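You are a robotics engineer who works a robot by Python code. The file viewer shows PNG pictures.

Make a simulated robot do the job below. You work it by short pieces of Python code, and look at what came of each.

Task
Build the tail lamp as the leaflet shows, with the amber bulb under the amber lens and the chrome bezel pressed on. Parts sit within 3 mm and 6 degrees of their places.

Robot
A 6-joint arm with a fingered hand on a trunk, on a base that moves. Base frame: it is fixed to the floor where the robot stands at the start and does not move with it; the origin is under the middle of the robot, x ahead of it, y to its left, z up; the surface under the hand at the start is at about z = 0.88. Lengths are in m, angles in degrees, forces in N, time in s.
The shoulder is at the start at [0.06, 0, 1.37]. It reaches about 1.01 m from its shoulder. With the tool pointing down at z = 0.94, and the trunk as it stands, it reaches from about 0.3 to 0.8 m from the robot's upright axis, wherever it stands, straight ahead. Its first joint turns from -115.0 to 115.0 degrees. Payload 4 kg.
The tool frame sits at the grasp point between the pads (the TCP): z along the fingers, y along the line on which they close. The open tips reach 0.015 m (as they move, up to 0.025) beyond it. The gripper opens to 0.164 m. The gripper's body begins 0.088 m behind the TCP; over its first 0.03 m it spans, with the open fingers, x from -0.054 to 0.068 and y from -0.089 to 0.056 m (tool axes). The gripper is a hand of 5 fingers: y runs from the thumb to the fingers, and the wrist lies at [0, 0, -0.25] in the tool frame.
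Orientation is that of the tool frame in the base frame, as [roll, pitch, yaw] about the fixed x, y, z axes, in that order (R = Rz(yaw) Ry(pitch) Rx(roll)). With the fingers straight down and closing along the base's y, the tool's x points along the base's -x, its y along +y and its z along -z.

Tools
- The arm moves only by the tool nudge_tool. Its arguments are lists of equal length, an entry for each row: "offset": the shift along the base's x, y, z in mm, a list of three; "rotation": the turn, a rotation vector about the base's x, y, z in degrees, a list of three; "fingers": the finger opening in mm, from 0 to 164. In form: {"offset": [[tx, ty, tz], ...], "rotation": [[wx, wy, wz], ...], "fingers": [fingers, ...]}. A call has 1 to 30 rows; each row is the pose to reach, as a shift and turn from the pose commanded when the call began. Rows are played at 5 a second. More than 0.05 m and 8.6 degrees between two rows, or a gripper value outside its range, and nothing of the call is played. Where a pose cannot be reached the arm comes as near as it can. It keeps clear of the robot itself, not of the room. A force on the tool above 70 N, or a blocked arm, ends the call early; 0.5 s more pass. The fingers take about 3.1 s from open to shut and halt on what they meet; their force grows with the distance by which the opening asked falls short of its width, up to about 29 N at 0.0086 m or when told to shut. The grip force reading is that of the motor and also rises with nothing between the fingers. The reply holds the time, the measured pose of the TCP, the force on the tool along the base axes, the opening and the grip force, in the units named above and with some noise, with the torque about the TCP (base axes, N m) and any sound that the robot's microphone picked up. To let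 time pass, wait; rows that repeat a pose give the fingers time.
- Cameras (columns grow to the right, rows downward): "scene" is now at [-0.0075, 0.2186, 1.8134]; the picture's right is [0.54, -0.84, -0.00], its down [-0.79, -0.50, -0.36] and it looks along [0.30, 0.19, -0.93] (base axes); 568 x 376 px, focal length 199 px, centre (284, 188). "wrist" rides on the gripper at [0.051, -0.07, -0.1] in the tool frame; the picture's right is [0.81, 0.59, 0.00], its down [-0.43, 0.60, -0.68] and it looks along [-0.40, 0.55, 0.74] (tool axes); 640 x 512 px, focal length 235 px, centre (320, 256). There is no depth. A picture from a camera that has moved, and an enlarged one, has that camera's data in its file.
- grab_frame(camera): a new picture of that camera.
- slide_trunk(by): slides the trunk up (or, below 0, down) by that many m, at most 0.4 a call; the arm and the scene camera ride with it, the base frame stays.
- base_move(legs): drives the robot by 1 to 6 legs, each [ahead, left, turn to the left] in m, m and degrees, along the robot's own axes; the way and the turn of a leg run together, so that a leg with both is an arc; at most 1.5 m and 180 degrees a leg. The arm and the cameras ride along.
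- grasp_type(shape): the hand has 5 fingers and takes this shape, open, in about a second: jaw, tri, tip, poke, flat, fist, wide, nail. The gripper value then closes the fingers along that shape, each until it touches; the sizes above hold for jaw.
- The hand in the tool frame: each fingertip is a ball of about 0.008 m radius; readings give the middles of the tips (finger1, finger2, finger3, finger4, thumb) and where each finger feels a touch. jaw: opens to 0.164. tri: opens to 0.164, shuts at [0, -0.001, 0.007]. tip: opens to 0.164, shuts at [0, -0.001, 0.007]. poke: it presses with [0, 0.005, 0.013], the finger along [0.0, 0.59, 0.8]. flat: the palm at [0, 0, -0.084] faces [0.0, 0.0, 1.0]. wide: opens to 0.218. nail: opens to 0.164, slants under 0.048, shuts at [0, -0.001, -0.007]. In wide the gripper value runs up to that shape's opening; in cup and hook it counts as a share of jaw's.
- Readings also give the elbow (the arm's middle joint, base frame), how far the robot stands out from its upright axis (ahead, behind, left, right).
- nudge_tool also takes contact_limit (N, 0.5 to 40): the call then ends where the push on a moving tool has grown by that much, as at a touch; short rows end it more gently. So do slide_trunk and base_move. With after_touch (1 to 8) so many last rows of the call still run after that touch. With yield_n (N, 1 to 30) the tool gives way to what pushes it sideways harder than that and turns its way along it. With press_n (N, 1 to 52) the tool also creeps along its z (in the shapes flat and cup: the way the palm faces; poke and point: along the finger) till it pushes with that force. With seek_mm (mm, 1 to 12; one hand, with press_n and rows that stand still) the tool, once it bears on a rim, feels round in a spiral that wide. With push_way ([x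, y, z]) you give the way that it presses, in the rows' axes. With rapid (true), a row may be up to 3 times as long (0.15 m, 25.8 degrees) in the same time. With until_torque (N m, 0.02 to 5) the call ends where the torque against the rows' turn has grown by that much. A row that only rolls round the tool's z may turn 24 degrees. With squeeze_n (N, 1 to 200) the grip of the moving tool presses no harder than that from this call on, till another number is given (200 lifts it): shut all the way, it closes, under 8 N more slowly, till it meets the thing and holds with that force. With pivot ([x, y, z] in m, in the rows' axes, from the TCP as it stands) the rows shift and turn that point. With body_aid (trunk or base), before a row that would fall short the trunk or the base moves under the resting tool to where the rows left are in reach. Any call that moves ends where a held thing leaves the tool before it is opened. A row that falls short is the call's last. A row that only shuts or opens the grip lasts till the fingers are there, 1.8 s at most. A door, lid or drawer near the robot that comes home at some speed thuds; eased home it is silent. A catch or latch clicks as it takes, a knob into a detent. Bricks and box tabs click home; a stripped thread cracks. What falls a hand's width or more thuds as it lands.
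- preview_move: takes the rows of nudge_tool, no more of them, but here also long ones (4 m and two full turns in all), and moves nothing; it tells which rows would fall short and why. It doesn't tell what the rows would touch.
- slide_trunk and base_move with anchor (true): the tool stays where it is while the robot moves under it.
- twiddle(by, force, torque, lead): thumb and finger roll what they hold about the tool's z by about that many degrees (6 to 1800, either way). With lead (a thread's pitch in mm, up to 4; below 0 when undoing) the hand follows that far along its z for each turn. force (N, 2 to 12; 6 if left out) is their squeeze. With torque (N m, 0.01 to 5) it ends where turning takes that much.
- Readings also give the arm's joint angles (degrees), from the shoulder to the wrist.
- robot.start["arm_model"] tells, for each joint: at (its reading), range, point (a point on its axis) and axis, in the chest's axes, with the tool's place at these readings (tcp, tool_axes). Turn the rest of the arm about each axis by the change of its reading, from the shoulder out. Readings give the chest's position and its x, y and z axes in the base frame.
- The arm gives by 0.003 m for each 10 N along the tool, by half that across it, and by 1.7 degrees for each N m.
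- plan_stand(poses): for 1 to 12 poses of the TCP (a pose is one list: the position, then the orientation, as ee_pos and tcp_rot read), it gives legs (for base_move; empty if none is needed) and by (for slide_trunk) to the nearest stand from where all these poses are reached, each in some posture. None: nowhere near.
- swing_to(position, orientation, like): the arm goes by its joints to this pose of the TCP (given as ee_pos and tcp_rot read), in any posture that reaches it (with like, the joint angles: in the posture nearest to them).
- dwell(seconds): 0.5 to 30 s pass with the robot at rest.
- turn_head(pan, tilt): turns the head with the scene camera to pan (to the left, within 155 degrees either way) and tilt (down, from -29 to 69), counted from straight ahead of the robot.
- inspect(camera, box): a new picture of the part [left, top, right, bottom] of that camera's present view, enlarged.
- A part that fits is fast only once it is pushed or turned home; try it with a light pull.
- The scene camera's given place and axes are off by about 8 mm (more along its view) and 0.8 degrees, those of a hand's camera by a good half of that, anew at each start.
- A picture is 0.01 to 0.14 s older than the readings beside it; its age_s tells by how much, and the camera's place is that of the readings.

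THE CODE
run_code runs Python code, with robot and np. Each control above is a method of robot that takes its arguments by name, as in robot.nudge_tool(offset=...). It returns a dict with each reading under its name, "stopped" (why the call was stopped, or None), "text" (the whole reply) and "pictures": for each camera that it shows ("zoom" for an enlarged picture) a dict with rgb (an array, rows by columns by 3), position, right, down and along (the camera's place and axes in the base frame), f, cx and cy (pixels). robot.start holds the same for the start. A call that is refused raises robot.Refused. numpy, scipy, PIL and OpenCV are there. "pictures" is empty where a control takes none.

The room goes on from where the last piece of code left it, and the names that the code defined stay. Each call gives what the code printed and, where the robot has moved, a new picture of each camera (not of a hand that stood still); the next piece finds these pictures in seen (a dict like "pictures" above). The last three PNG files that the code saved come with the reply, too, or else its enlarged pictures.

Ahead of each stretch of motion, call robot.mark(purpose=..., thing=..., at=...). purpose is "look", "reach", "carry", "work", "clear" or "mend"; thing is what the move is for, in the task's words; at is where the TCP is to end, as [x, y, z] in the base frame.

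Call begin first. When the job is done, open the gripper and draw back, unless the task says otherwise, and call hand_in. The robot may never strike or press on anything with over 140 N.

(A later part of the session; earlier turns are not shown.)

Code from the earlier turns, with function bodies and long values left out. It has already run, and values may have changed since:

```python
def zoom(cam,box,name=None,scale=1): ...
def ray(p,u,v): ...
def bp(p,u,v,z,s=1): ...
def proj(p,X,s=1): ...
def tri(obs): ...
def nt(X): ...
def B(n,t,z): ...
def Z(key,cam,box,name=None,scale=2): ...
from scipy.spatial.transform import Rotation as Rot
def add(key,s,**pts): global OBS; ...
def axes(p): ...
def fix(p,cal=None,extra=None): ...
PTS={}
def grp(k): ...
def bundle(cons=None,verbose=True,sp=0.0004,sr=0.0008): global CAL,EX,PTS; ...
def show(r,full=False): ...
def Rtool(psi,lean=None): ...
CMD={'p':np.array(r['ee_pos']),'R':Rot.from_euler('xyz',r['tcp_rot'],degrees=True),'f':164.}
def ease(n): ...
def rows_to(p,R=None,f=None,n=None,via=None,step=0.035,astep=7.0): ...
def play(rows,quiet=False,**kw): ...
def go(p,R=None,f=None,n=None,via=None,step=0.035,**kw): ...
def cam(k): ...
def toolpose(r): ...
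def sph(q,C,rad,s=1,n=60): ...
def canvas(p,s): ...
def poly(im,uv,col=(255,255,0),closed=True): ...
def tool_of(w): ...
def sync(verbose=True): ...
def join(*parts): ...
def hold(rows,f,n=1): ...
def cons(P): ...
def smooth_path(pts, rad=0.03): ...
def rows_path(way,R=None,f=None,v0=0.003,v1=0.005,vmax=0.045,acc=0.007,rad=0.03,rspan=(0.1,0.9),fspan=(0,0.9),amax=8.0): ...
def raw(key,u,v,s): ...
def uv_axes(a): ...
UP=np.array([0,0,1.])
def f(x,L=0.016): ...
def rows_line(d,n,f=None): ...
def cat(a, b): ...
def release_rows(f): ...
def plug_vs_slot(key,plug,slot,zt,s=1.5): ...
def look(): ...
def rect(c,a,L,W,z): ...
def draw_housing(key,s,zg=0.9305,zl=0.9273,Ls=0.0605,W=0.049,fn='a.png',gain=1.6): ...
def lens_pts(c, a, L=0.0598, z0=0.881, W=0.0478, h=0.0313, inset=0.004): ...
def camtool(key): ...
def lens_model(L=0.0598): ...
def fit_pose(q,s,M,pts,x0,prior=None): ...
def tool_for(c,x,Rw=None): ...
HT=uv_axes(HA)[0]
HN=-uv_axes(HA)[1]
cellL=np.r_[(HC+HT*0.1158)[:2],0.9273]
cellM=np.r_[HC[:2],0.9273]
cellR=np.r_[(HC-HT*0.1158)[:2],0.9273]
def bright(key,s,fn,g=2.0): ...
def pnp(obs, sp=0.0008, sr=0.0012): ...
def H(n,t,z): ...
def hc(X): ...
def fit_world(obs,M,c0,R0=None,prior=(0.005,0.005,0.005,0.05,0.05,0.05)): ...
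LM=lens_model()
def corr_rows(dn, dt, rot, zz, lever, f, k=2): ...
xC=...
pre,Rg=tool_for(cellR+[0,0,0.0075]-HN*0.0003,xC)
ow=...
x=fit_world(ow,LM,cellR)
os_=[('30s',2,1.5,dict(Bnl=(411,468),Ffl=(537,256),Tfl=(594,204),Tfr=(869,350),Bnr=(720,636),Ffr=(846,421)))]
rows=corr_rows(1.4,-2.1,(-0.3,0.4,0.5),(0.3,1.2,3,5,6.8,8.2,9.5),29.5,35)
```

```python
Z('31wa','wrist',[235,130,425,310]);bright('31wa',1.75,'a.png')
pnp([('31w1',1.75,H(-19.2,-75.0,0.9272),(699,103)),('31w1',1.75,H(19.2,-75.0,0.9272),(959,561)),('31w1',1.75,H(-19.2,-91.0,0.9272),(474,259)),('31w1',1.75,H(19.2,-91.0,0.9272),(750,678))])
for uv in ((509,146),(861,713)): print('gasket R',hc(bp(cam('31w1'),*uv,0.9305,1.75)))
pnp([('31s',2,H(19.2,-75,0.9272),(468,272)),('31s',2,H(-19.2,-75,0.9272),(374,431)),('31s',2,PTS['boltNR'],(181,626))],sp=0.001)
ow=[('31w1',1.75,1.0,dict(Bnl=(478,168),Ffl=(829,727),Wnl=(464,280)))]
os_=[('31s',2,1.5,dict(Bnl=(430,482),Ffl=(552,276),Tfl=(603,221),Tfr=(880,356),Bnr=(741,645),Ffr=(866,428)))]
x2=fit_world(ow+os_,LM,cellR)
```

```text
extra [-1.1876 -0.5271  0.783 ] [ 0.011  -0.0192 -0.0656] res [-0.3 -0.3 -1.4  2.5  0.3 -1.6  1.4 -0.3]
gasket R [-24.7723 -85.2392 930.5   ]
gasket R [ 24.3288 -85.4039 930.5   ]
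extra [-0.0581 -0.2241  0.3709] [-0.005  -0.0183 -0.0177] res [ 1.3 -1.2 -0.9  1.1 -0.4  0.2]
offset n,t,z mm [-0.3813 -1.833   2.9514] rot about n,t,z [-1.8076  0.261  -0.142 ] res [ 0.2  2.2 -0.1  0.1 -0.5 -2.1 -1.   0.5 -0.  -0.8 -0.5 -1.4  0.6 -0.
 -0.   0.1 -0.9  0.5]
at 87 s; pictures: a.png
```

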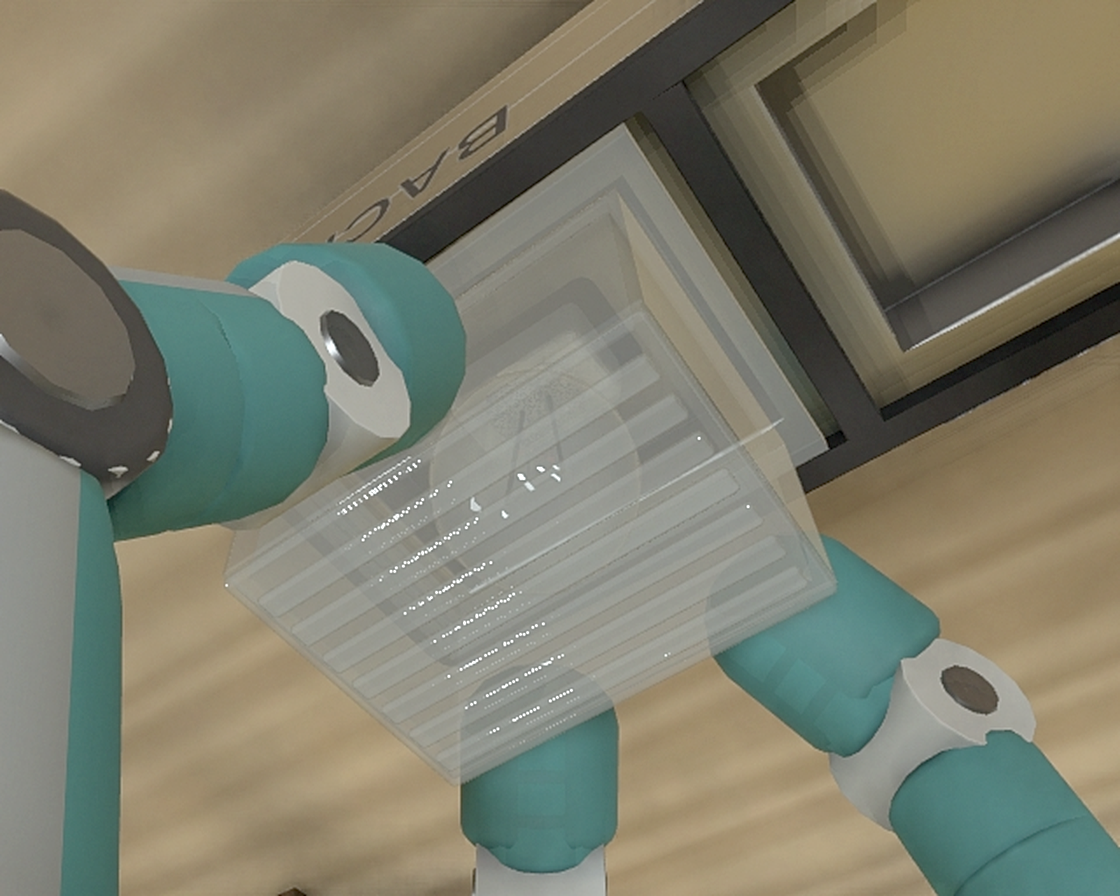

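```python
robot.mark(purpose="work",thing="clear lens",at=[0.488,0.5085,0.955])
CMD['p']=np.array([0.4886,0.5070,0.9572])
rows=corr_rows(0.0,1.6,(0.8,-0.1,0.0),(-0.4,-0.4,0.8,2.2,3.4,4.4),29.5,35)
r=play(rows,contact_limit=6)
p,R=look()
Z('32w1','wrist',[300,135,405,240]);bright('32w1',1.75,'a.png')
Z('32s','scene',[324,152,360,182]);bright('32s',2,'b.png')
```

```text
t: 89.2
ee_pos: [0.4897, 0.508, 0.9566]
tcp_rot: [-179.3, -0.6, 103.5]
wrist_force: [0.2, -0.6, 1.7]
ft_torque: [-0.04, 0.01, 0.0]
width: 0.044
grasp_force: 6.9
fingertips: [[0.0951, -0.0313, 0.0028], [0.0157, 0.0234, 0.0067], [-0.0169, 0.0219, 0.005], [-0.1006, -0.0336, 0.0005], [-0.0002, -0.0283, 0.0057]]
touch: [-, [0.0166, 0.016, 0.0054], [-0.0166, 0.0158, 0.0058], -, [-0.0002, -0.0241, 0.0059]]
joint angles: [-27.8, 37.2, 0.0, 114.6, 1.9, 28.4, 26.6]
joints allow a turn about the tool's z of: [140.0, -200.0]
stopped in row 6: the force on the tool changed by as much as was asked; the commanded pose now lies on the row's line, as far along as the tool got
cmd [0.4897 0.508  0.9566] meas-cmd mm [0. 0. 0.]
cam-derived [0.4889 0.5079 0.9572] -cmd mm [-0.8022 -0.1225  0.5902] [-0.0572 -0.028   0.0082]
at 89 s; pictures: scene, wrist, a.png, b.png
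```

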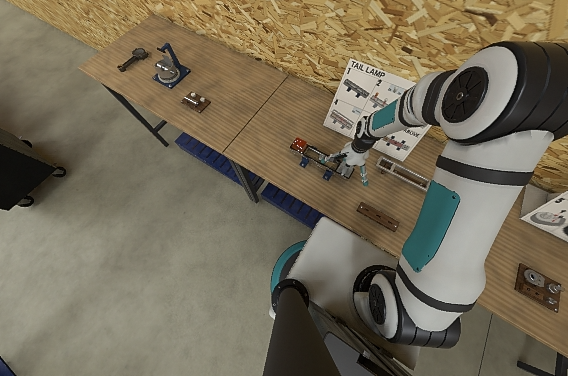

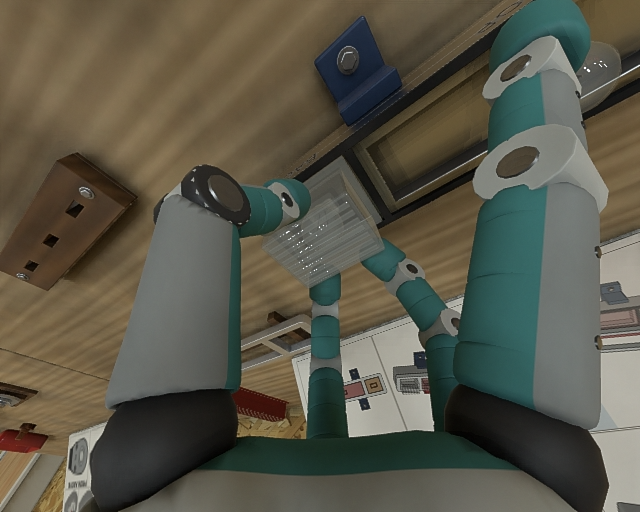

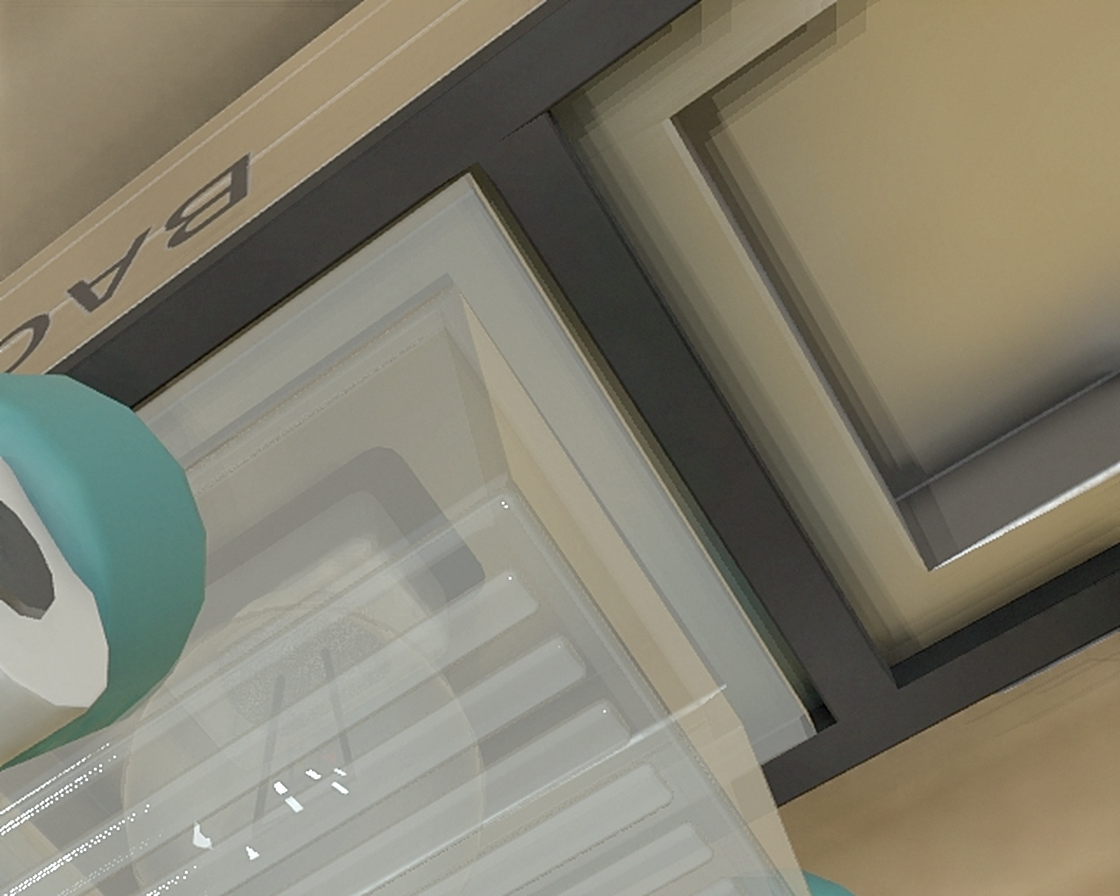

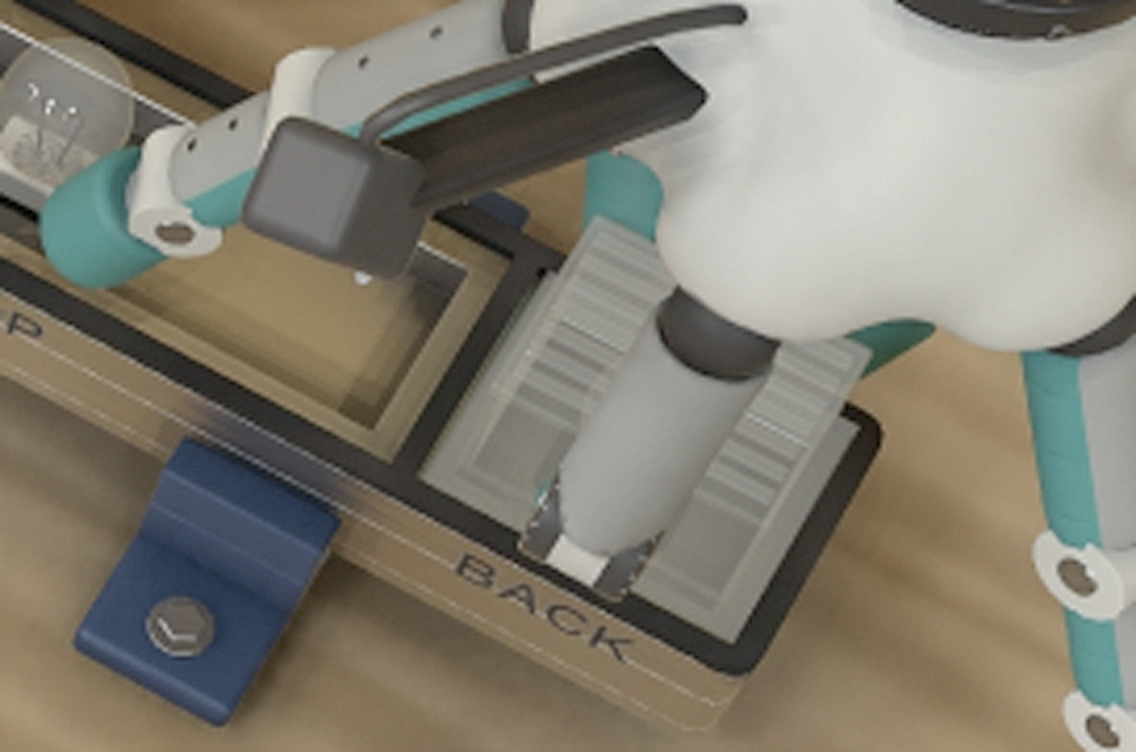

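```python
Z('32wa','wrist',[235,130,425,310]);bright('32wa',1.75,'a.png')
pnp([('32w1',1.75,H(-19.2,-75.0,0.9272),(669,118)),('32w1',1.75,H(19.2,-75.0,0.9272),(931,570)),('32w1',1.75,H(-19.2,-91.0,0.9272),(447,274)),('32w1',1.75,H(19.2,-91.0,0.9272),(726,687))])
pnp([('32s',2,H(19.2,-75,0.9272),(467,272)),('32s',2,H(-19.2,-75,0.9272),(374,431)),('32s',2,PTS['boltNR'],(180,626))],sp=0.001)
ow=[('32w1',1.75,1.0,dict(Bnl=(470,173),Ffl=(816,735),Wnl=(457,286)))]
os_=[('32s',2,1.5,dict(Bnl=(422,480),Ffl=(546,272),Tfl=(595,215),Tfr=(874,351),Bnr=(734,644),Ffr=(861,426)))]
x2=fit_world(ow+os_,LM,cellR)
Z('32s2','scene',[338,163,356,181]);bright('32s2',2,'b.png')
```

```text
extra [-0.8837  0.4124  1.6641] [ 0.026  -0.0377 -0.0518] res [-0.6 -0.4 -1.1  2.3  0.4 -1.7  1.3  0.1]
extra [-0.0426 -0.1116  0.3752] [ 0.0008 -0.0212 -0.0143] res [ 1.5 -1.2 -1.2  1.  -0.2  0.2]
offset n,t,z mm [-0.648  -0.7655  3.7295] rot about n,t,z [-2.5936  0.1361 -0.8639] res [ 0.4  2.5  0.1 -0.2 -0.9 -2.6 -0.6 -0.5  0.7 -0.6  0.  -1.   0.2  0.3
 -0.3 -0.9 -0.7  0.3]
at 89 s; pictures: a.png, b.png
```

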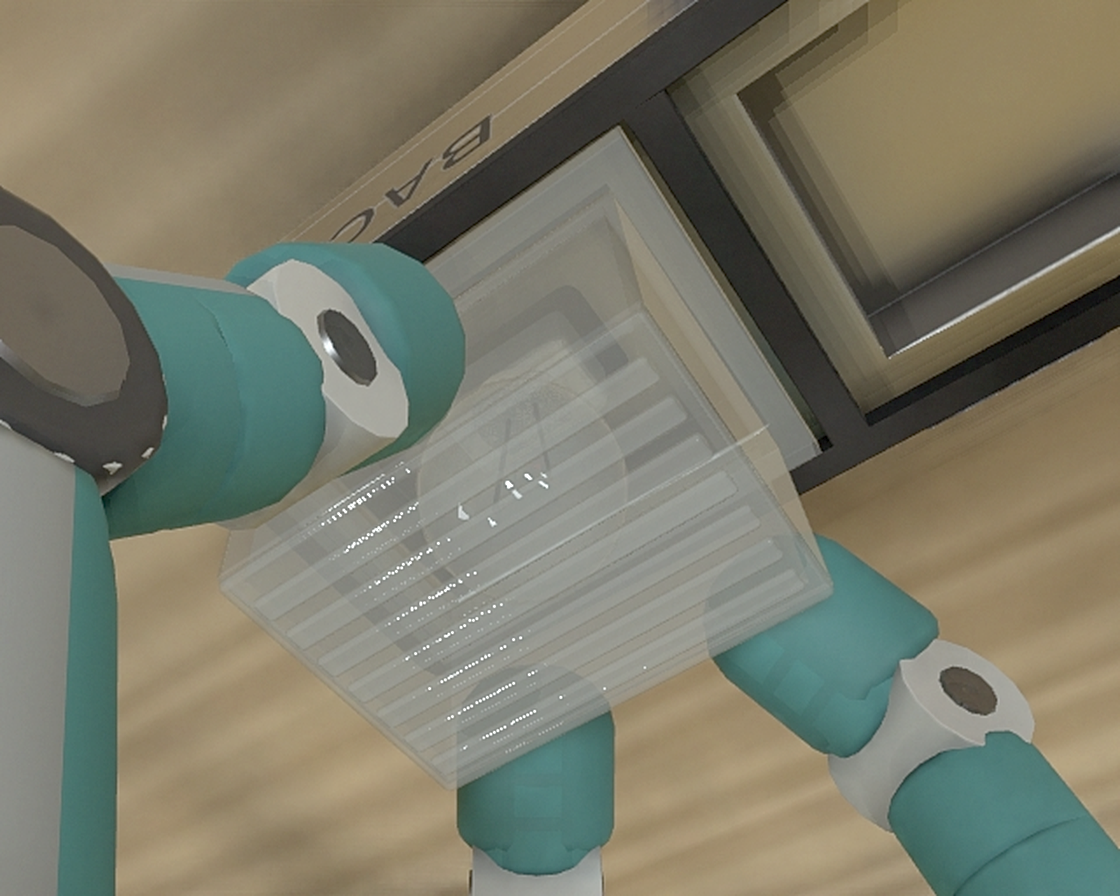

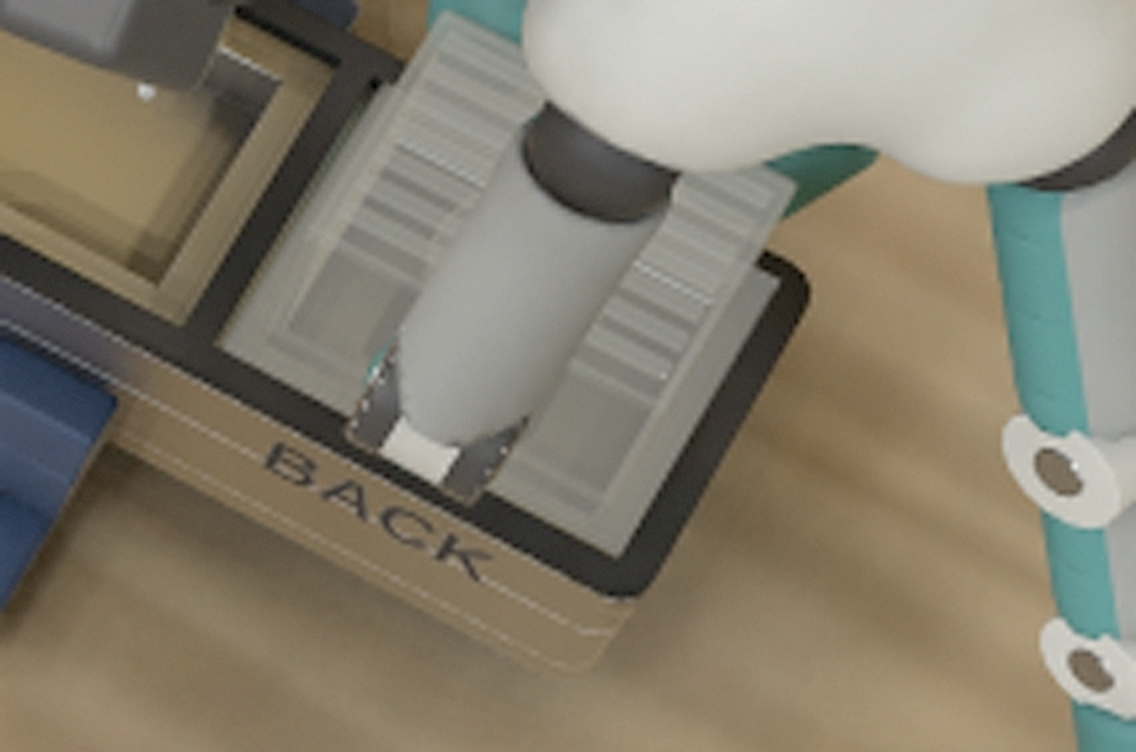

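```python
CMD['p']=np.array([0.4893,0.5080,0.9566])
def one(dn,dt,rot,z,lever=29.5):
    w=rot[0]*HN+rot[1]*HT+rot[2]*UP
    return (dn*HN+dt*HT-np.cross(np.radians(w),[0,0,-lever])+[0,0,-z]).round(3).tolist(),w.round(3).tolist()
st=[one(0.2,0.9,(0,0,0.3),-0.3),one(0.3,1.6,(0,0,0.6),-0.3),one(0.3,1.6,(0.5,0,0.6),0.5),one(0.3,1.5,(1.0,0,0.6),1.8),one(0.3,1.4,(1.5,0,0.6),3.0),one(0.3,1.4,(1.5,0,0.6),4.0)]
r=play(dict(offset=[s[0] for s in st],rotation=[s[1] for s in st],fingers=[35]*len(st)),contact_limit=7)
p,R=look()
Z('33w1','wrist',[300,135,405,240]);bright('33w1',1.75,'a.png')
Z('33s','scene',[324,152,360,182]);bright('33s',2,'b.png')
```

```text
t: 91.2
ee_pos: [0.4894, 0.5096, 0.9558]
tcp_rot: [-179.4, -2.0, 103.9]
wrist_force: [-0.3, -2.2, 1.5]
ft_torque: [-0.02, 0.02, -0.01]
width: 0.0444
grasp_force: 7.2
fingertips: [[0.0951, -0.0313, 0.0028], [0.0167, 0.0221, 0.0055], [-0.0169, 0.0219, 0.005], [-0.1006, -0.0336, 0.0005], [-0.0002, -0.0283, 0.0057]]
touch: [-, [0.0164, 0.0155, 0.0059], [-0.0171, 0.0169, 0.0061], -, [-0.0003, -0.0241, 0.0071]]
joint angles: [-27.2, 37.3, 0.0, 115.0, 4.6, 27.4, 23.2]
joints allow a turn about the tool's z of: [150.0, -190.0]
stopped in row 6: the force on the tool changed by as much as was asked; the commanded pose now lies on the row's line, as far along as the tool got
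cmd [0.4894 0.5096 0.9558] meas-cmd mm [0. 0. 0.]
cam-derived [0.4871 0.5081 0.9557] -cmd mm [-2.348  -1.5051 -0.1011] [-0.0158  0.1143  0.0309]
at 91 s; pictures: scene, wrist, a.png, b.png
```

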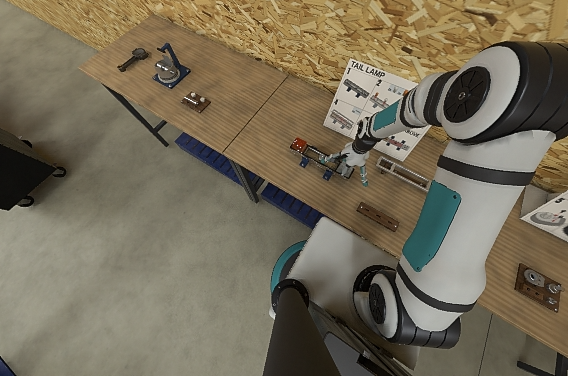

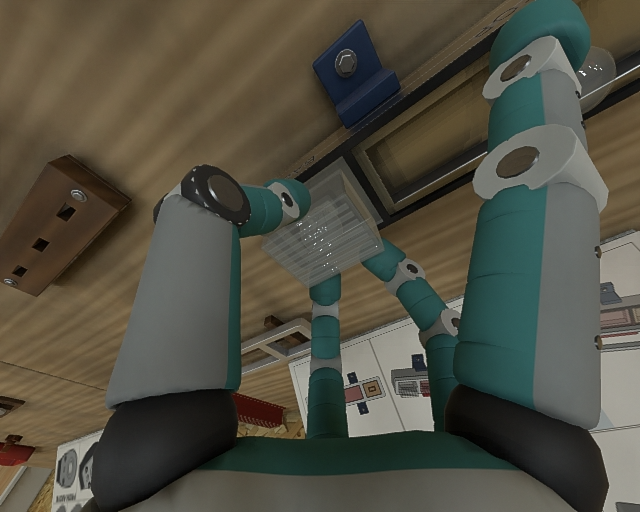

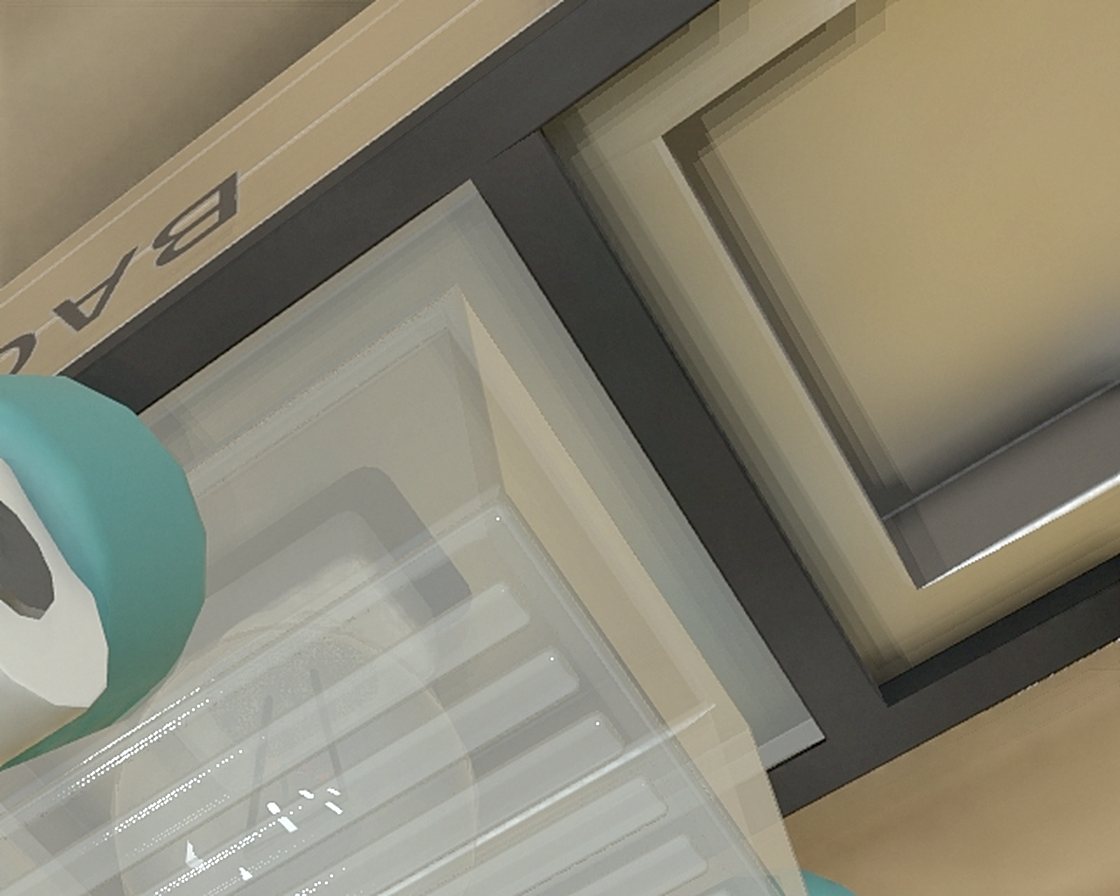

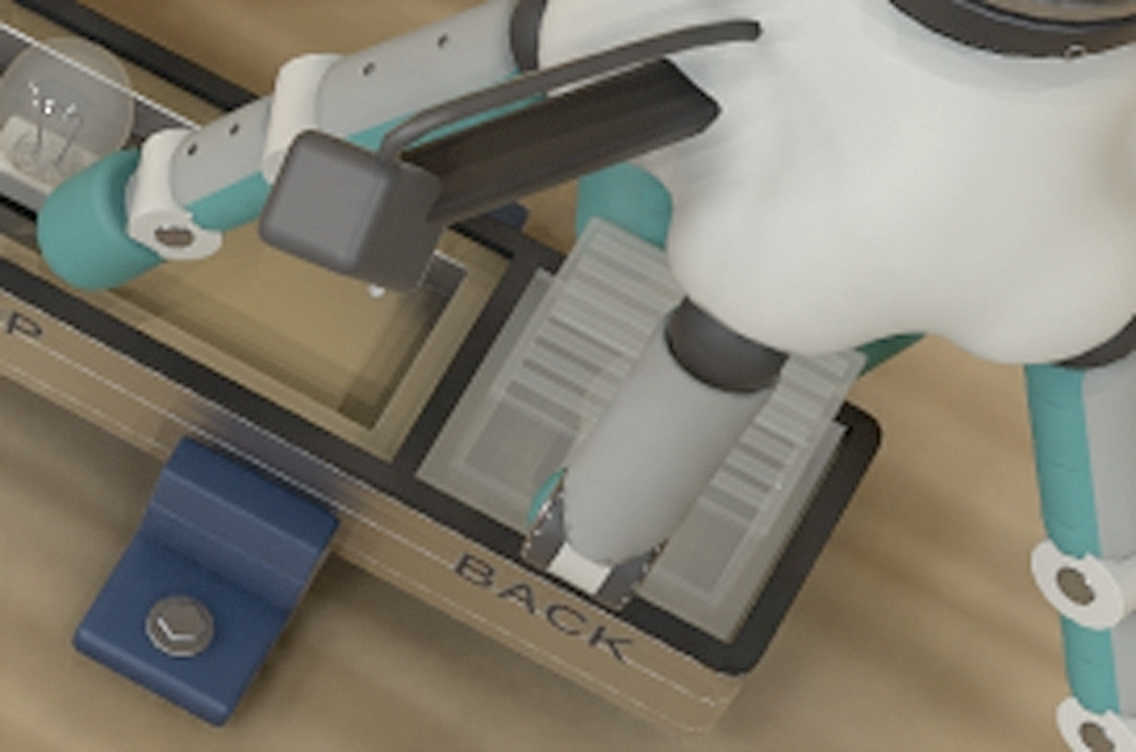

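```python
pnp([('33w1',1.75,H(-19.2,-75.0,0.9272),(661,136)),('33w1',1.75,H(19.2,-75.0,0.9272),(921,588)),('33w1',1.75,H(19.2,-91.0,0.9272),(714,706))])
pnp([('33s',2,H(19.2,-75,0.9272),(466,271)),('33s',2,H(-19.2,-75,0.9272),(373,430)),('33s',2,PTS['boltNR'],(180,625))],sp=0.001)
ow=[('33w1',1.75,1.0,dict(Ffl=(824,740),Wnl=(458,285),Tnl=(500,497)))]
os_=[('33s',2,1.5,dict(Ffl=(540,268),Tfl=(590,218),Tfr=(866,356),Bnr=(722,640),Ffr=(846,428)))]
x2=fit_world(ow+os_,LM,cellR)
# the seated amber lens, for comparison
pnp([('28s',2,H(19.2,75,0.9272),(374,234)),('28s',2,H(19.2,-75,0.9272),(765,440)),('28s',2,PTS['boltNR'],(610,631)),('28s',2,PTS['boltNL'],(296,460))],sp=0.001)
x2=fit_world([('28s',2,1.0,dict(Tfl=(218,93),Tfr=(348,160),Tnl=(154,181),Tnr=(289,254),Ffr=(356,207),Fnl=(138,230)))],LM,cellL)
```

```text
extra [0.8689 0.3869 1.3963] [ 0.0114 -0.0474  0.0069] res [-0.5 -1.  -1.6  1.8  2.3 -0.5]
extra [-0.1072 -0.1558  0.3985] [ 0.001  -0.0162 -0.0192] res [ 1.6 -1.2 -1.1  1.  -0.5  0.2]
offset n,t,z mm [-0.1814  0.3947  1.633 ] rot about n,t,z [ 0.2867 -0.5499  0.0473] res [ 0.  -0.4  0.  -0.2  0.1 -0.2 -0.2 -0.6  1.  -1.3  1.3  0.5  0.8  1.1
  0.3 -0.5]
extra [ 0.3779 -0.2468  0.0946] [-0.022  -0.0291 -0.0043] res [ 0.1  0.7  0.3 -0.4  0.1 -0.3 -0.3 -0.1]
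offset n,t,z mm [ 1.0037 -0.6898 -0.0159] rot about n,t,z [ 0.6784 -2.1404  0.0297] res [-1.1  0.3  0.5  1.6  0.3 -0.3 -0.1 -1.   0.7 -0.5 -0.4 -0. ]
at 91 s; pictures: none, as the robot has not moved
```

```python
q=cam('0red')
for uv in ((380,108),(1095,286),(10,28),(800,207)): print('edge',nt(bp(q,*uv,0.881,2)))
c=np.array([bp(q,u,v,0.9123,2) for u,v in ((493,152),(623,168),(621,567),(484,551))]);e=(c[0]-c[3])+(c[1]-c[2]);print(c,c.mean(0),np.degrees(np.arctan2(e[1],e[0])),np.linalg.norm(e)/2)
print('bezel far edge',nt(bp(cam('0bez'),941,545,0.9025,2)),nt(bp(cam('0bez'),925,533,0.9025,2)),PTS['zRfr'],nt(PTS['zRfr']))
RCn=np.array([0.8778,0.1884,0.881]);RA=21.5
Rr=Rtool(RA-180)
gR=np.r_[(RCn+Rr.apply([-0.018,0.0022,0]))[:2],0.9105]
print(gR,np.linalg.norm(gR[:2]-[0.085,0.177]))
for t in ([0.113,-0.037,0],[-0.113,-0.037,0]): print(nt(gR+Rr.apply(t)))
CMD['p']=np.array([0.4885,0.5088,0.9555]);CMD['f']=66.
rows=rows_path([np.r_[CMD['p'][:2],1.012],np.r_[gR[:2],0.985],gR],Rr,68,v0=0.006,v1=0.003,acc=0.007,rad=0.03,rspan=(0.12,0.8))
print(np.array(rows['offset']).round(0).tolist(),robot.preview_move(**rows)['text'])
```

```text
edge [1.0075 0.0253 0.881 ]
edge [ 1.0024 -0.2009  0.881 ]
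edge [1.0052 0.146  0.881 ]
edge [ 1.0067 -0.1087  0.881 ]
[[0.939  0.2352 0.9123]
 [0.9541 0.1985 0.9123]
 [0.8142 0.1429 0.9123]
 [0.7984 0.1794 0.9123]] [0.8764 0.189  0.9123] 21.649690794455488 0.1509651549427823
bezel far edge [ 0.7616 -0.0486  0.9025] [ 0.765  -0.0423  0.9025] [0.7423 0.1515 0.9024] [ 0.7568 -0.0366  0.9024]
[0.8619 0.1798 0.9105] 0.7768636752907733
[0.987  0.0122 0.9105]
[ 0.7628 -0.0161  0.9105]
[[0.0, 0.0, 5.0], [0.0, 0.0, 16.0], [1.0, -1.0, 32.0], [13.0, -12.0, 46.0], [34.0, -30.0, 52.0], [60.0, -53.0, 52.0], [88.0, -77.0, 50.0], [116.0, -102.0, 48.0], [144.0, -127.0, 46.0], [172.0, -151.0, 44.0], [200.0, -176.0, 42.0], [228.0, -201.0, 40.0], [256.0, -226.0, 38.0], [284.0, -250.0, 36.0], [312.0, -275.0, 34.0], [340.0, -300.0, 29.0], [362.0, -319.0, 20.0], [373.0, -329.0, -0.0], [373.0, -329.0, -20.0], [373.0, -329.0, -34.0], [373.0, -329.0, -43.0], [373.0, -329.0, -45.0]] every row is in reach
fingertips at the last pose, as now bent (base frame): [[0.939, 0.243, 0.907], [0.886, 0.165, 0.904], [0.855, 0.153, 0.904], [0.757, 0.173, 0.91], [0.852, 0.206, 0.904]]
at 91 s; pictures: scene, wrist
```

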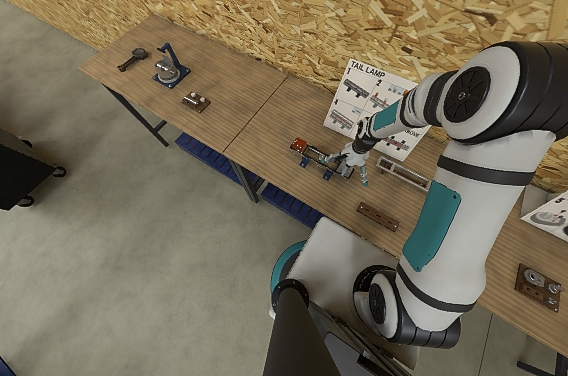

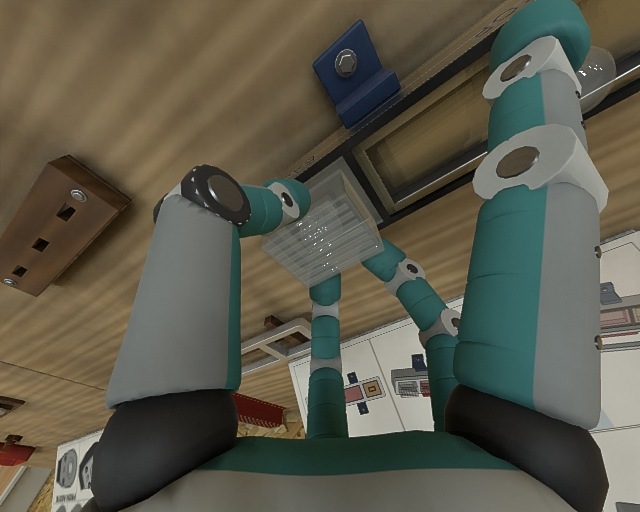

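```python
s0=dict(robot.start['pictures']['scene']);s0['cam']='scene'
s1=dict(seen['scene']);s1['cam']='scene'
X,res=tri([(fix(s0),359.5,69,1),(fix(s1),451.5,97,1)]);print('top right',X,nt(X),res)
X2,res=tri([(fix(s0),272,52.5,1),(fix(s1),350,58.5,1)]);print('top left',X2,nt(X2),res)
print('bottom right',nt(PTS['lf']))
LF0=PTS['lf'];LF1=X
def leaflet_clear(P):
    # distance from the leaflet's stand, taken as a wedge
    u=(LF1-LF0);u=u-HT*(u@HT);Lh=np.linalg.norm(u);u/=Lh;nrm=np.cross(u,HT);nrm*=np.sign(nrm[2])
    d=P-LF0;a=d@nrm;b=-(d@HT);c=-(d@HN)
    return np.maximum(np.maximum(a,c),b)
HANDP=np.array([[0.113,-0.037,-0.01],[-0.113,-0.037,-0.01],[0.025,0.034,0.007],[-0.025,0.034,0.007],[0,-0.042,0.007],[0.056,-0.077,-0.11],[0.04,0.055,-0.05],[-0.04,0.055,-0.05],[0,-0.068,-0.05]])
def check(rows,extra=None):
    out=[]
    pts=HANDP if extra is None else np.r_[HANDP,extra]
    for o,w in zip(rows['offset'],rows['rotation']):
        P=CMD['p']+np.array(o)/1000+(Rot.from_rotvec(w,degrees=True)*CMD['R']).apply(pts)
        out.append(round(1000*leaflet_clear(P).min()))
    return out
print(check(rows))
rows=rows_path([np.r_[CMD['p'][:2],1.012],B(0.70,0.08,1.0),np.r_[gR[:2],0.98],gR],Rr,68,v0=0.006,v1=0.003,acc=0.007,rad=0.03,rspan=(0.12,0.8))
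print(check(rows),len(rows['offset']))
```

```text
top right [0.9247 0.3969 1.1171] [0.9941 0.1562 1.1171] [0.0031 0.0031]
top left [0.7749 0.794  1.145 ] [0.947 0.578 1.145] [0.0016 0.0016]
bottom right [0.8051 0.1561 0.8827]
[180, 186, 196, 198, 189, 172, 152, 133, 114, 96, 78, 49, 22, 23, 67, 73, 98, 110, 110, 110, 110, 110]
[180, 187, 197, 201, 197, 186, 173, 161, 149, 138, 126, 97, 62, 51, 85, 82, 99, 109, 110, 110, 110, 110] 22
at 91 s; pictures: none, as the robot has not moved
```

```python
RCn=np.array([0.8772,0.1887,0.881]);RA=21.6
Rr=Rtool(RA-180)
gR=np.r_[(RCn+Rr.apply([-0.018,0.0022,0]))[:2],0.9105]
robot.mark(purpose="clear",thing="clear lens",at=list(CMD['p']+[0,0,0.04]))
r=play(release_rows(66),quiet=True);print(r['width'],r['wrist_force'],r['stopped'])
robot.mark(purpose="reach",thing="red lens",at=list(gR))
rows=rows_path([np.r_[CMD['p'][:2],1.012],B(0.70,0.08,1.0),np.r_[gR[:2],0.98],gR],Rr,68,v0=0.006,v1=0.003,acc=0.007,rad=0.03,rspan=(0.12,0.8))
pv=robot.preview_move(**rows)['text'];print(pv)
if 'every row' in pv:
    r=play(rows)
    p,R=look()
    Z('34wa','wrist',[215,40,535,330],'a.png',1.75)
    Z('34s','scene',[286,130,360,186],'b.png',2)
```

```text
0.0671 [0.6, -0.8, -0.5] None
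every row is in reach
fingertips at the last pose, as now bent (base frame): [[0.952, 0.256, 0.92], [0.896, 0.158, 0.904], [0.852, 0.14, 0.904], [0.75, 0.173, 0.915], [0.847, 0.218, 0.904]]
t: 98.1
ee_pos: [0.8613, 0.1789, 0.9093]
tcp_rot: [179.8, -0.1, 21.7]
wrist_force: [-0.4, -0.2, -0.3]
ft_torque: [-0.02, -0.02, 0.0]
width: 0.0686
grasp_force: 0.0
fingertips: [[0.1127, -0.0354, -0.0112], [0.0233, 0.0326, 0.0062], [-0.0245, 0.0341, 0.0058], [-0.1114, -0.0355, -0.0092], [-0.0002, -0.0412, 0.0061]]
joint angles: [14.9, 75.6, 0.0, 45.8, -0.2, 58.4, 67.4]
joints allow a turn about the tool's z of: [100.0, -240.0]
cmd [0.8613 0.18   0.9105] meas-cmd mm [ 0.026 -1.128 -1.2  ]
cam-derived [0.8604 0.1796 0.9099] -cmd mm [-0.9043 -0.4745 -0.5666] [-0.2338 -0.0292  0.1705]
at 98 s; pictures: scene, wrist, a.png, b.png
```

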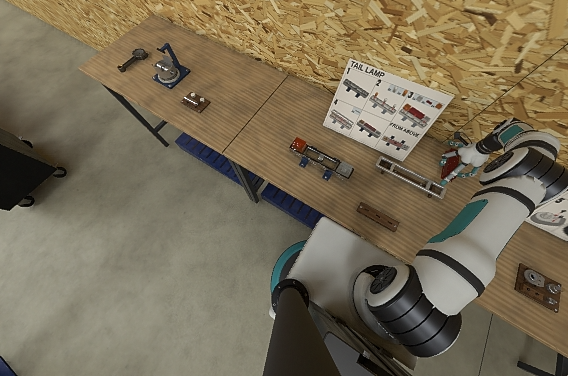

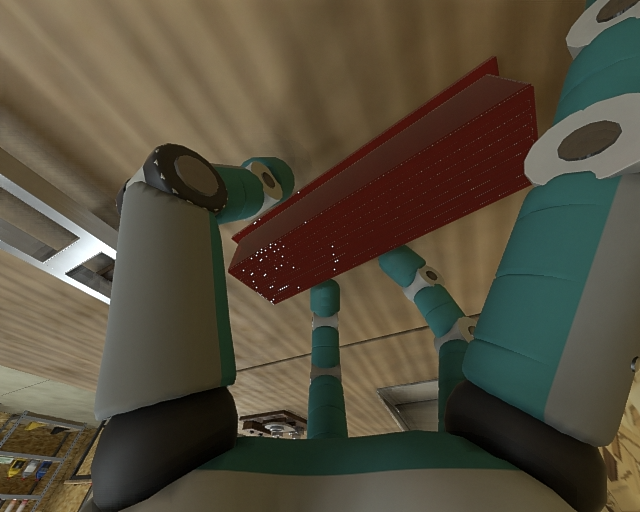

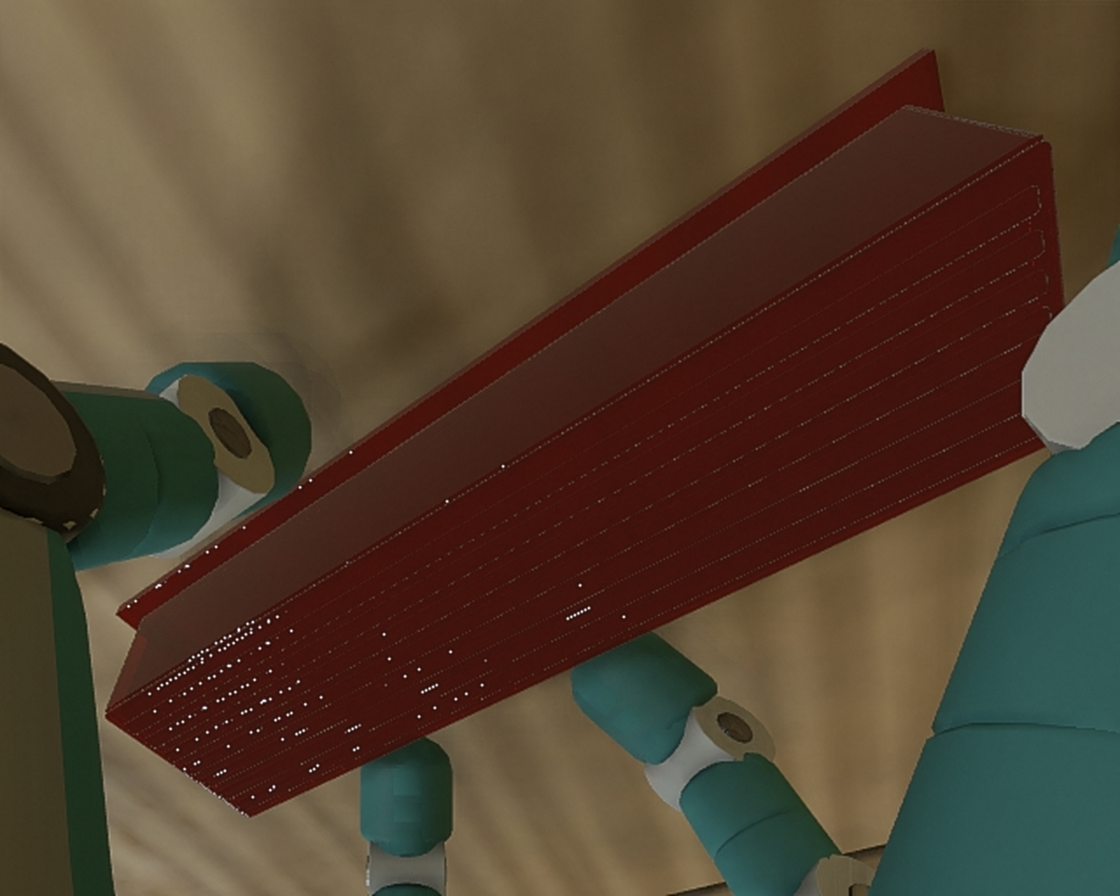

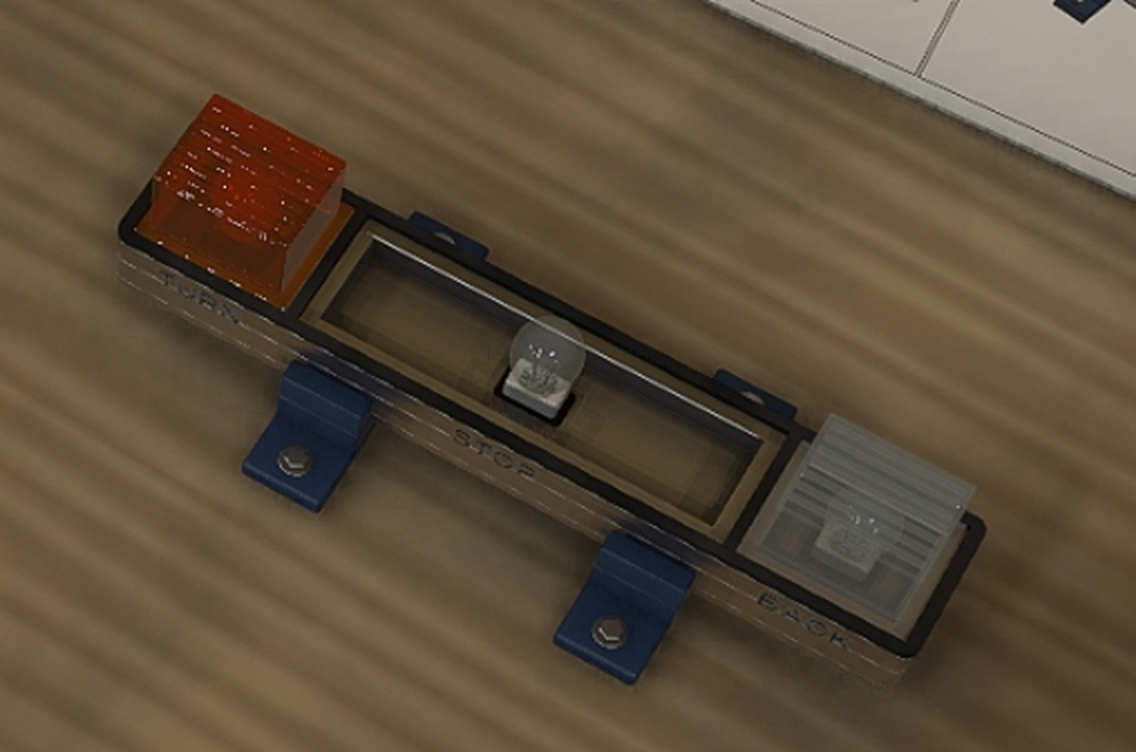

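```python
RM=lens_model(0.1598)
x=fit_pose(camtool('34wa'),1.75,RM,dict(Tnl=(1049,142),Tfr=(250,818),Tnr=(105,714),Bnl=(925,47),Fnr=(116,613),Wnl=(907,105)),np.array([0.018,-0.003,0.029,0,0,0]))
r=play(dict(offset=[[0,0,0]]*3,rotation=[[0,0,0]]*3,fingers=[50,42,35]),squeeze_n=8)
Z('35wa','wrist',[215,40,535,330],'a.png',1.75)
```

```text
pose mm [19.3322 -0.7237 29.8041] deg [ 0.6617  0.6951 -0.123 ] res [ 0.3 -0.9 -0.7 -2.9 -0.7  2.1  0.6  1.4  0.9  0.6 -0.6 -0.3]
t: 100.6
ee_pos: [0.861, 0.1794, 0.9089]
tcp_rot: [179.8, -0.1, 21.7]
wrist_force: [0.2, -0.3, -0.1]
mean force: [-0.08, 0.13, 0.06]
ft_torque: [-0.02, 0.0, 0.02]
width: 0.0449
grasp_force: 8.6
fingertips: [[0.103, -0.0332, -0.003], [0.0168, 0.0247, 0.0057], [-0.0156, 0.0244, 0.0066], [-0.1015, -0.0333, -0.0005], [0.0001, -0.028, 0.0054]]
touch: [-, [0.0167, 0.0178, 0.0048], [-0.0158, 0.0169, 0.0066], -, [-0.001, -0.022, 0.0059]]
joint angles: [14.9, 75.6, 0.0, 45.9, -0.2, 58.3, 67.4]
joints allow a turn about the tool's z of: [100.0, -240.0]
cmd [0.8613 0.18   0.9105] meas-cmd mm [-0.274 -0.628 -1.6  ]
at 101 s; pictures: scene, wrist, a.png
```

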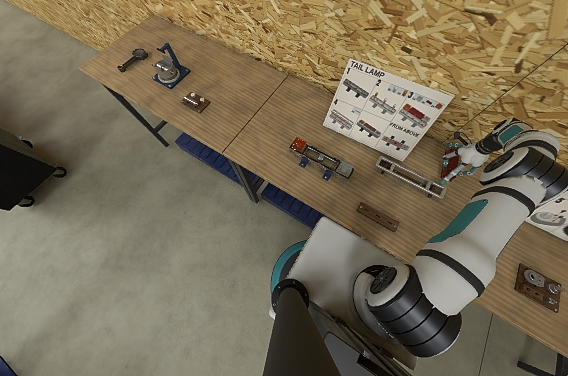

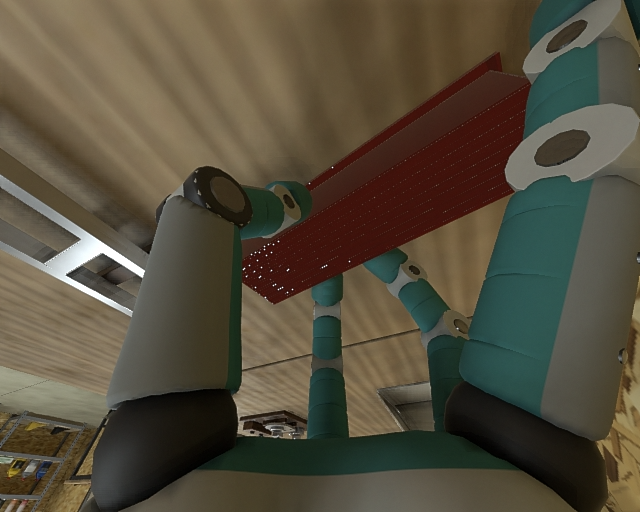

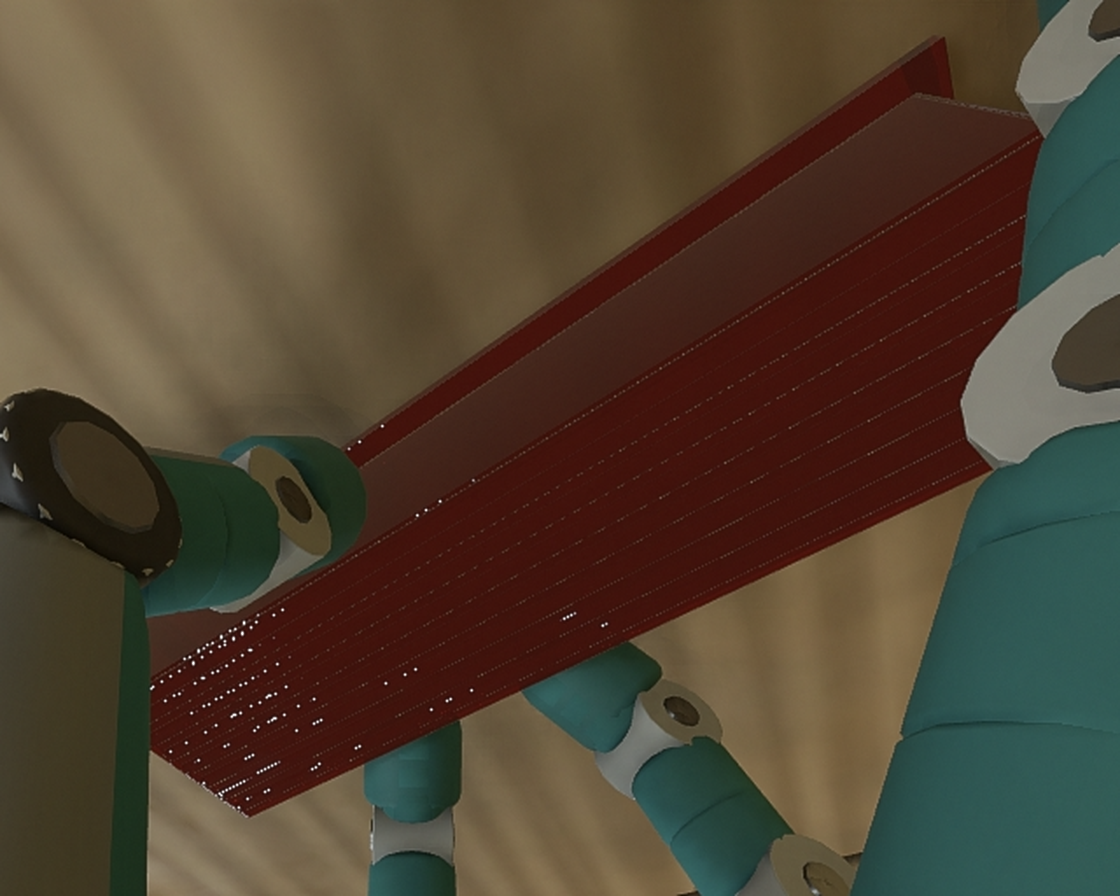

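```python
xR=fit_pose(camtool('35wa'),1.75,RM,dict(Tfr=(249,818),Bnl=(936,35),Wnl=(917,94)),x,prior=np.array([0.002,0.002,0.0005,0.005,0.005,0.02]))
xR[3:5]=np.radians([0.2,0.2])
CMD['p']=CMD['p']+np.array([-0.4,-0.5,-0.8])/1000
pre,Rg=tool_for(cellM+[0,0,0.0095]-HN*0.0002,xR)
rows=rows_path([np.r_[CMD['p'][:2],0.985],B(0.69,0.10,1.015),np.r_[pre[:2],1.02],pre],Rg,35,v0=0.003,v1=0.003,acc=0.006,vmax=0.04,rad=0.022,rspan=(0.15,0.78))
ex=np.array([xR[:3]+RM[k] for k in RM if k[0] in 'BT'])
print(np.array(rows['offset']).round(0).tolist(),pre,check(rows,ex))
pv=robot.preview_move(**rows)['text'];print(pv)
if 'every row' in pv and min(check(rows,ex))>30:
    robot.mark(purpose="carry",thing="red lens",at=list(pre-[0,0,0.0095]))
    r=play(rows)
    p,R=look()
    Z('36wa','wrist',[215,40,535,330]);bright('36wa',1.75,'a.png')
    Z('36w1','wrist',[430,25,550,125]);bright('36w1',1.75,'b.png')
    Z('36s','scene',[292,134,352,182]);bright('36s',2,'c.png')
```

```text
pose mm [20.3582 -1.4492 28.9788] deg [ 0.6332  0.5819 -0.1699] res [ 1.1 -2.5 -0.1  1.  -0.7 -0.6]
[[0.0, 0.0, 3.0], [0.0, 0.0, 12.0], [0.0, 0.0, 26.0], [0.0, 0.0, 47.0], [-10.0, 4.0, 69.0], [-38.0, 15.0, 80.0], [-73.0, 30.0, 85.0], [-109.0, 44.0, 90.0], [-145.0, 59.0, 95.0], [-181.0, 73.0, 100.0], [-214.0, 93.0, 104.0], [-236.0, 125.0, 106.0], [-255.0, 159.0, 106.0], [-274.0, 193.0, 107.0], [-292.0, 228.0, 107.0], [-311.0, 262.0, 108.0], [-330.0, 296.0, 108.0], [-348.0, 331.0, 109.0], [-366.0, 364.0, 109.0], [-382.0, 392.0, 108.0], [-393.0, 414.0, 100.0], [-397.0, 421.0, 83.0], [-397.0, 421.0, 68.0], [-397.0, 421.0, 59.0], [-397.0, 421.0, 56.0]] [0.4639 0.6004 0.9659] [110, 110, 110, 110, 104, 86, 84, 49, 39, 53, 81, 98, 113, 129, 145, 162, 179, 193, 201, 206, 206, 197, 188, 187, 185]
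every row is in reach
fingertips at the last pose, as now bent (base frame): [[0.409, 0.693, 0.969], [0.484, 0.623, 0.961], [0.492, 0.591, 0.96], [0.457, 0.495, 0.967], [0.438, 0.594, 0.96]]
t: 106.7
ee_pos: [0.4655, 0.6005, 0.9673]
tcp_rot: [179.7, 0.1, 103.4]
wrist_force: [0.5, -0.6, -0.2]
ft_torque: [-0.03, -0.02, 0.0]
width: 0.0444
grasp_force: 8.2
fingertips: [[0.0898, -0.0299, 0.0048], [0.0174, 0.0226, 0.0067], [-0.0165, 0.0227, 0.0059], [-0.0961, -0.0316, 0.0032], [0.0001, -0.0291, 0.0066]]
touch: [-, [0.0165, 0.0172, 0.0062], [-0.0169, 0.017, 0.0061], -, [0.0003, -0.0225, 0.0064]]
joint angles: [-37.7, 40.7, 0.0, 105.4, -0.3, 33.6, 38.4]
joints allow a turn about the tool's z of: [130.0, -210.0]
cmd [0.4639 0.6004 0.9659] meas-cmd mm [1.555 0.084 1.446]
cam-derived [0.4631 0.6004 0.9666] -cmd mm [-0.877  -0.011   0.7731] [ 0.1525 -0.0647 -0.0582]
at 107 s; pictures: scene, wrist, a.png, b.png, c.png
```

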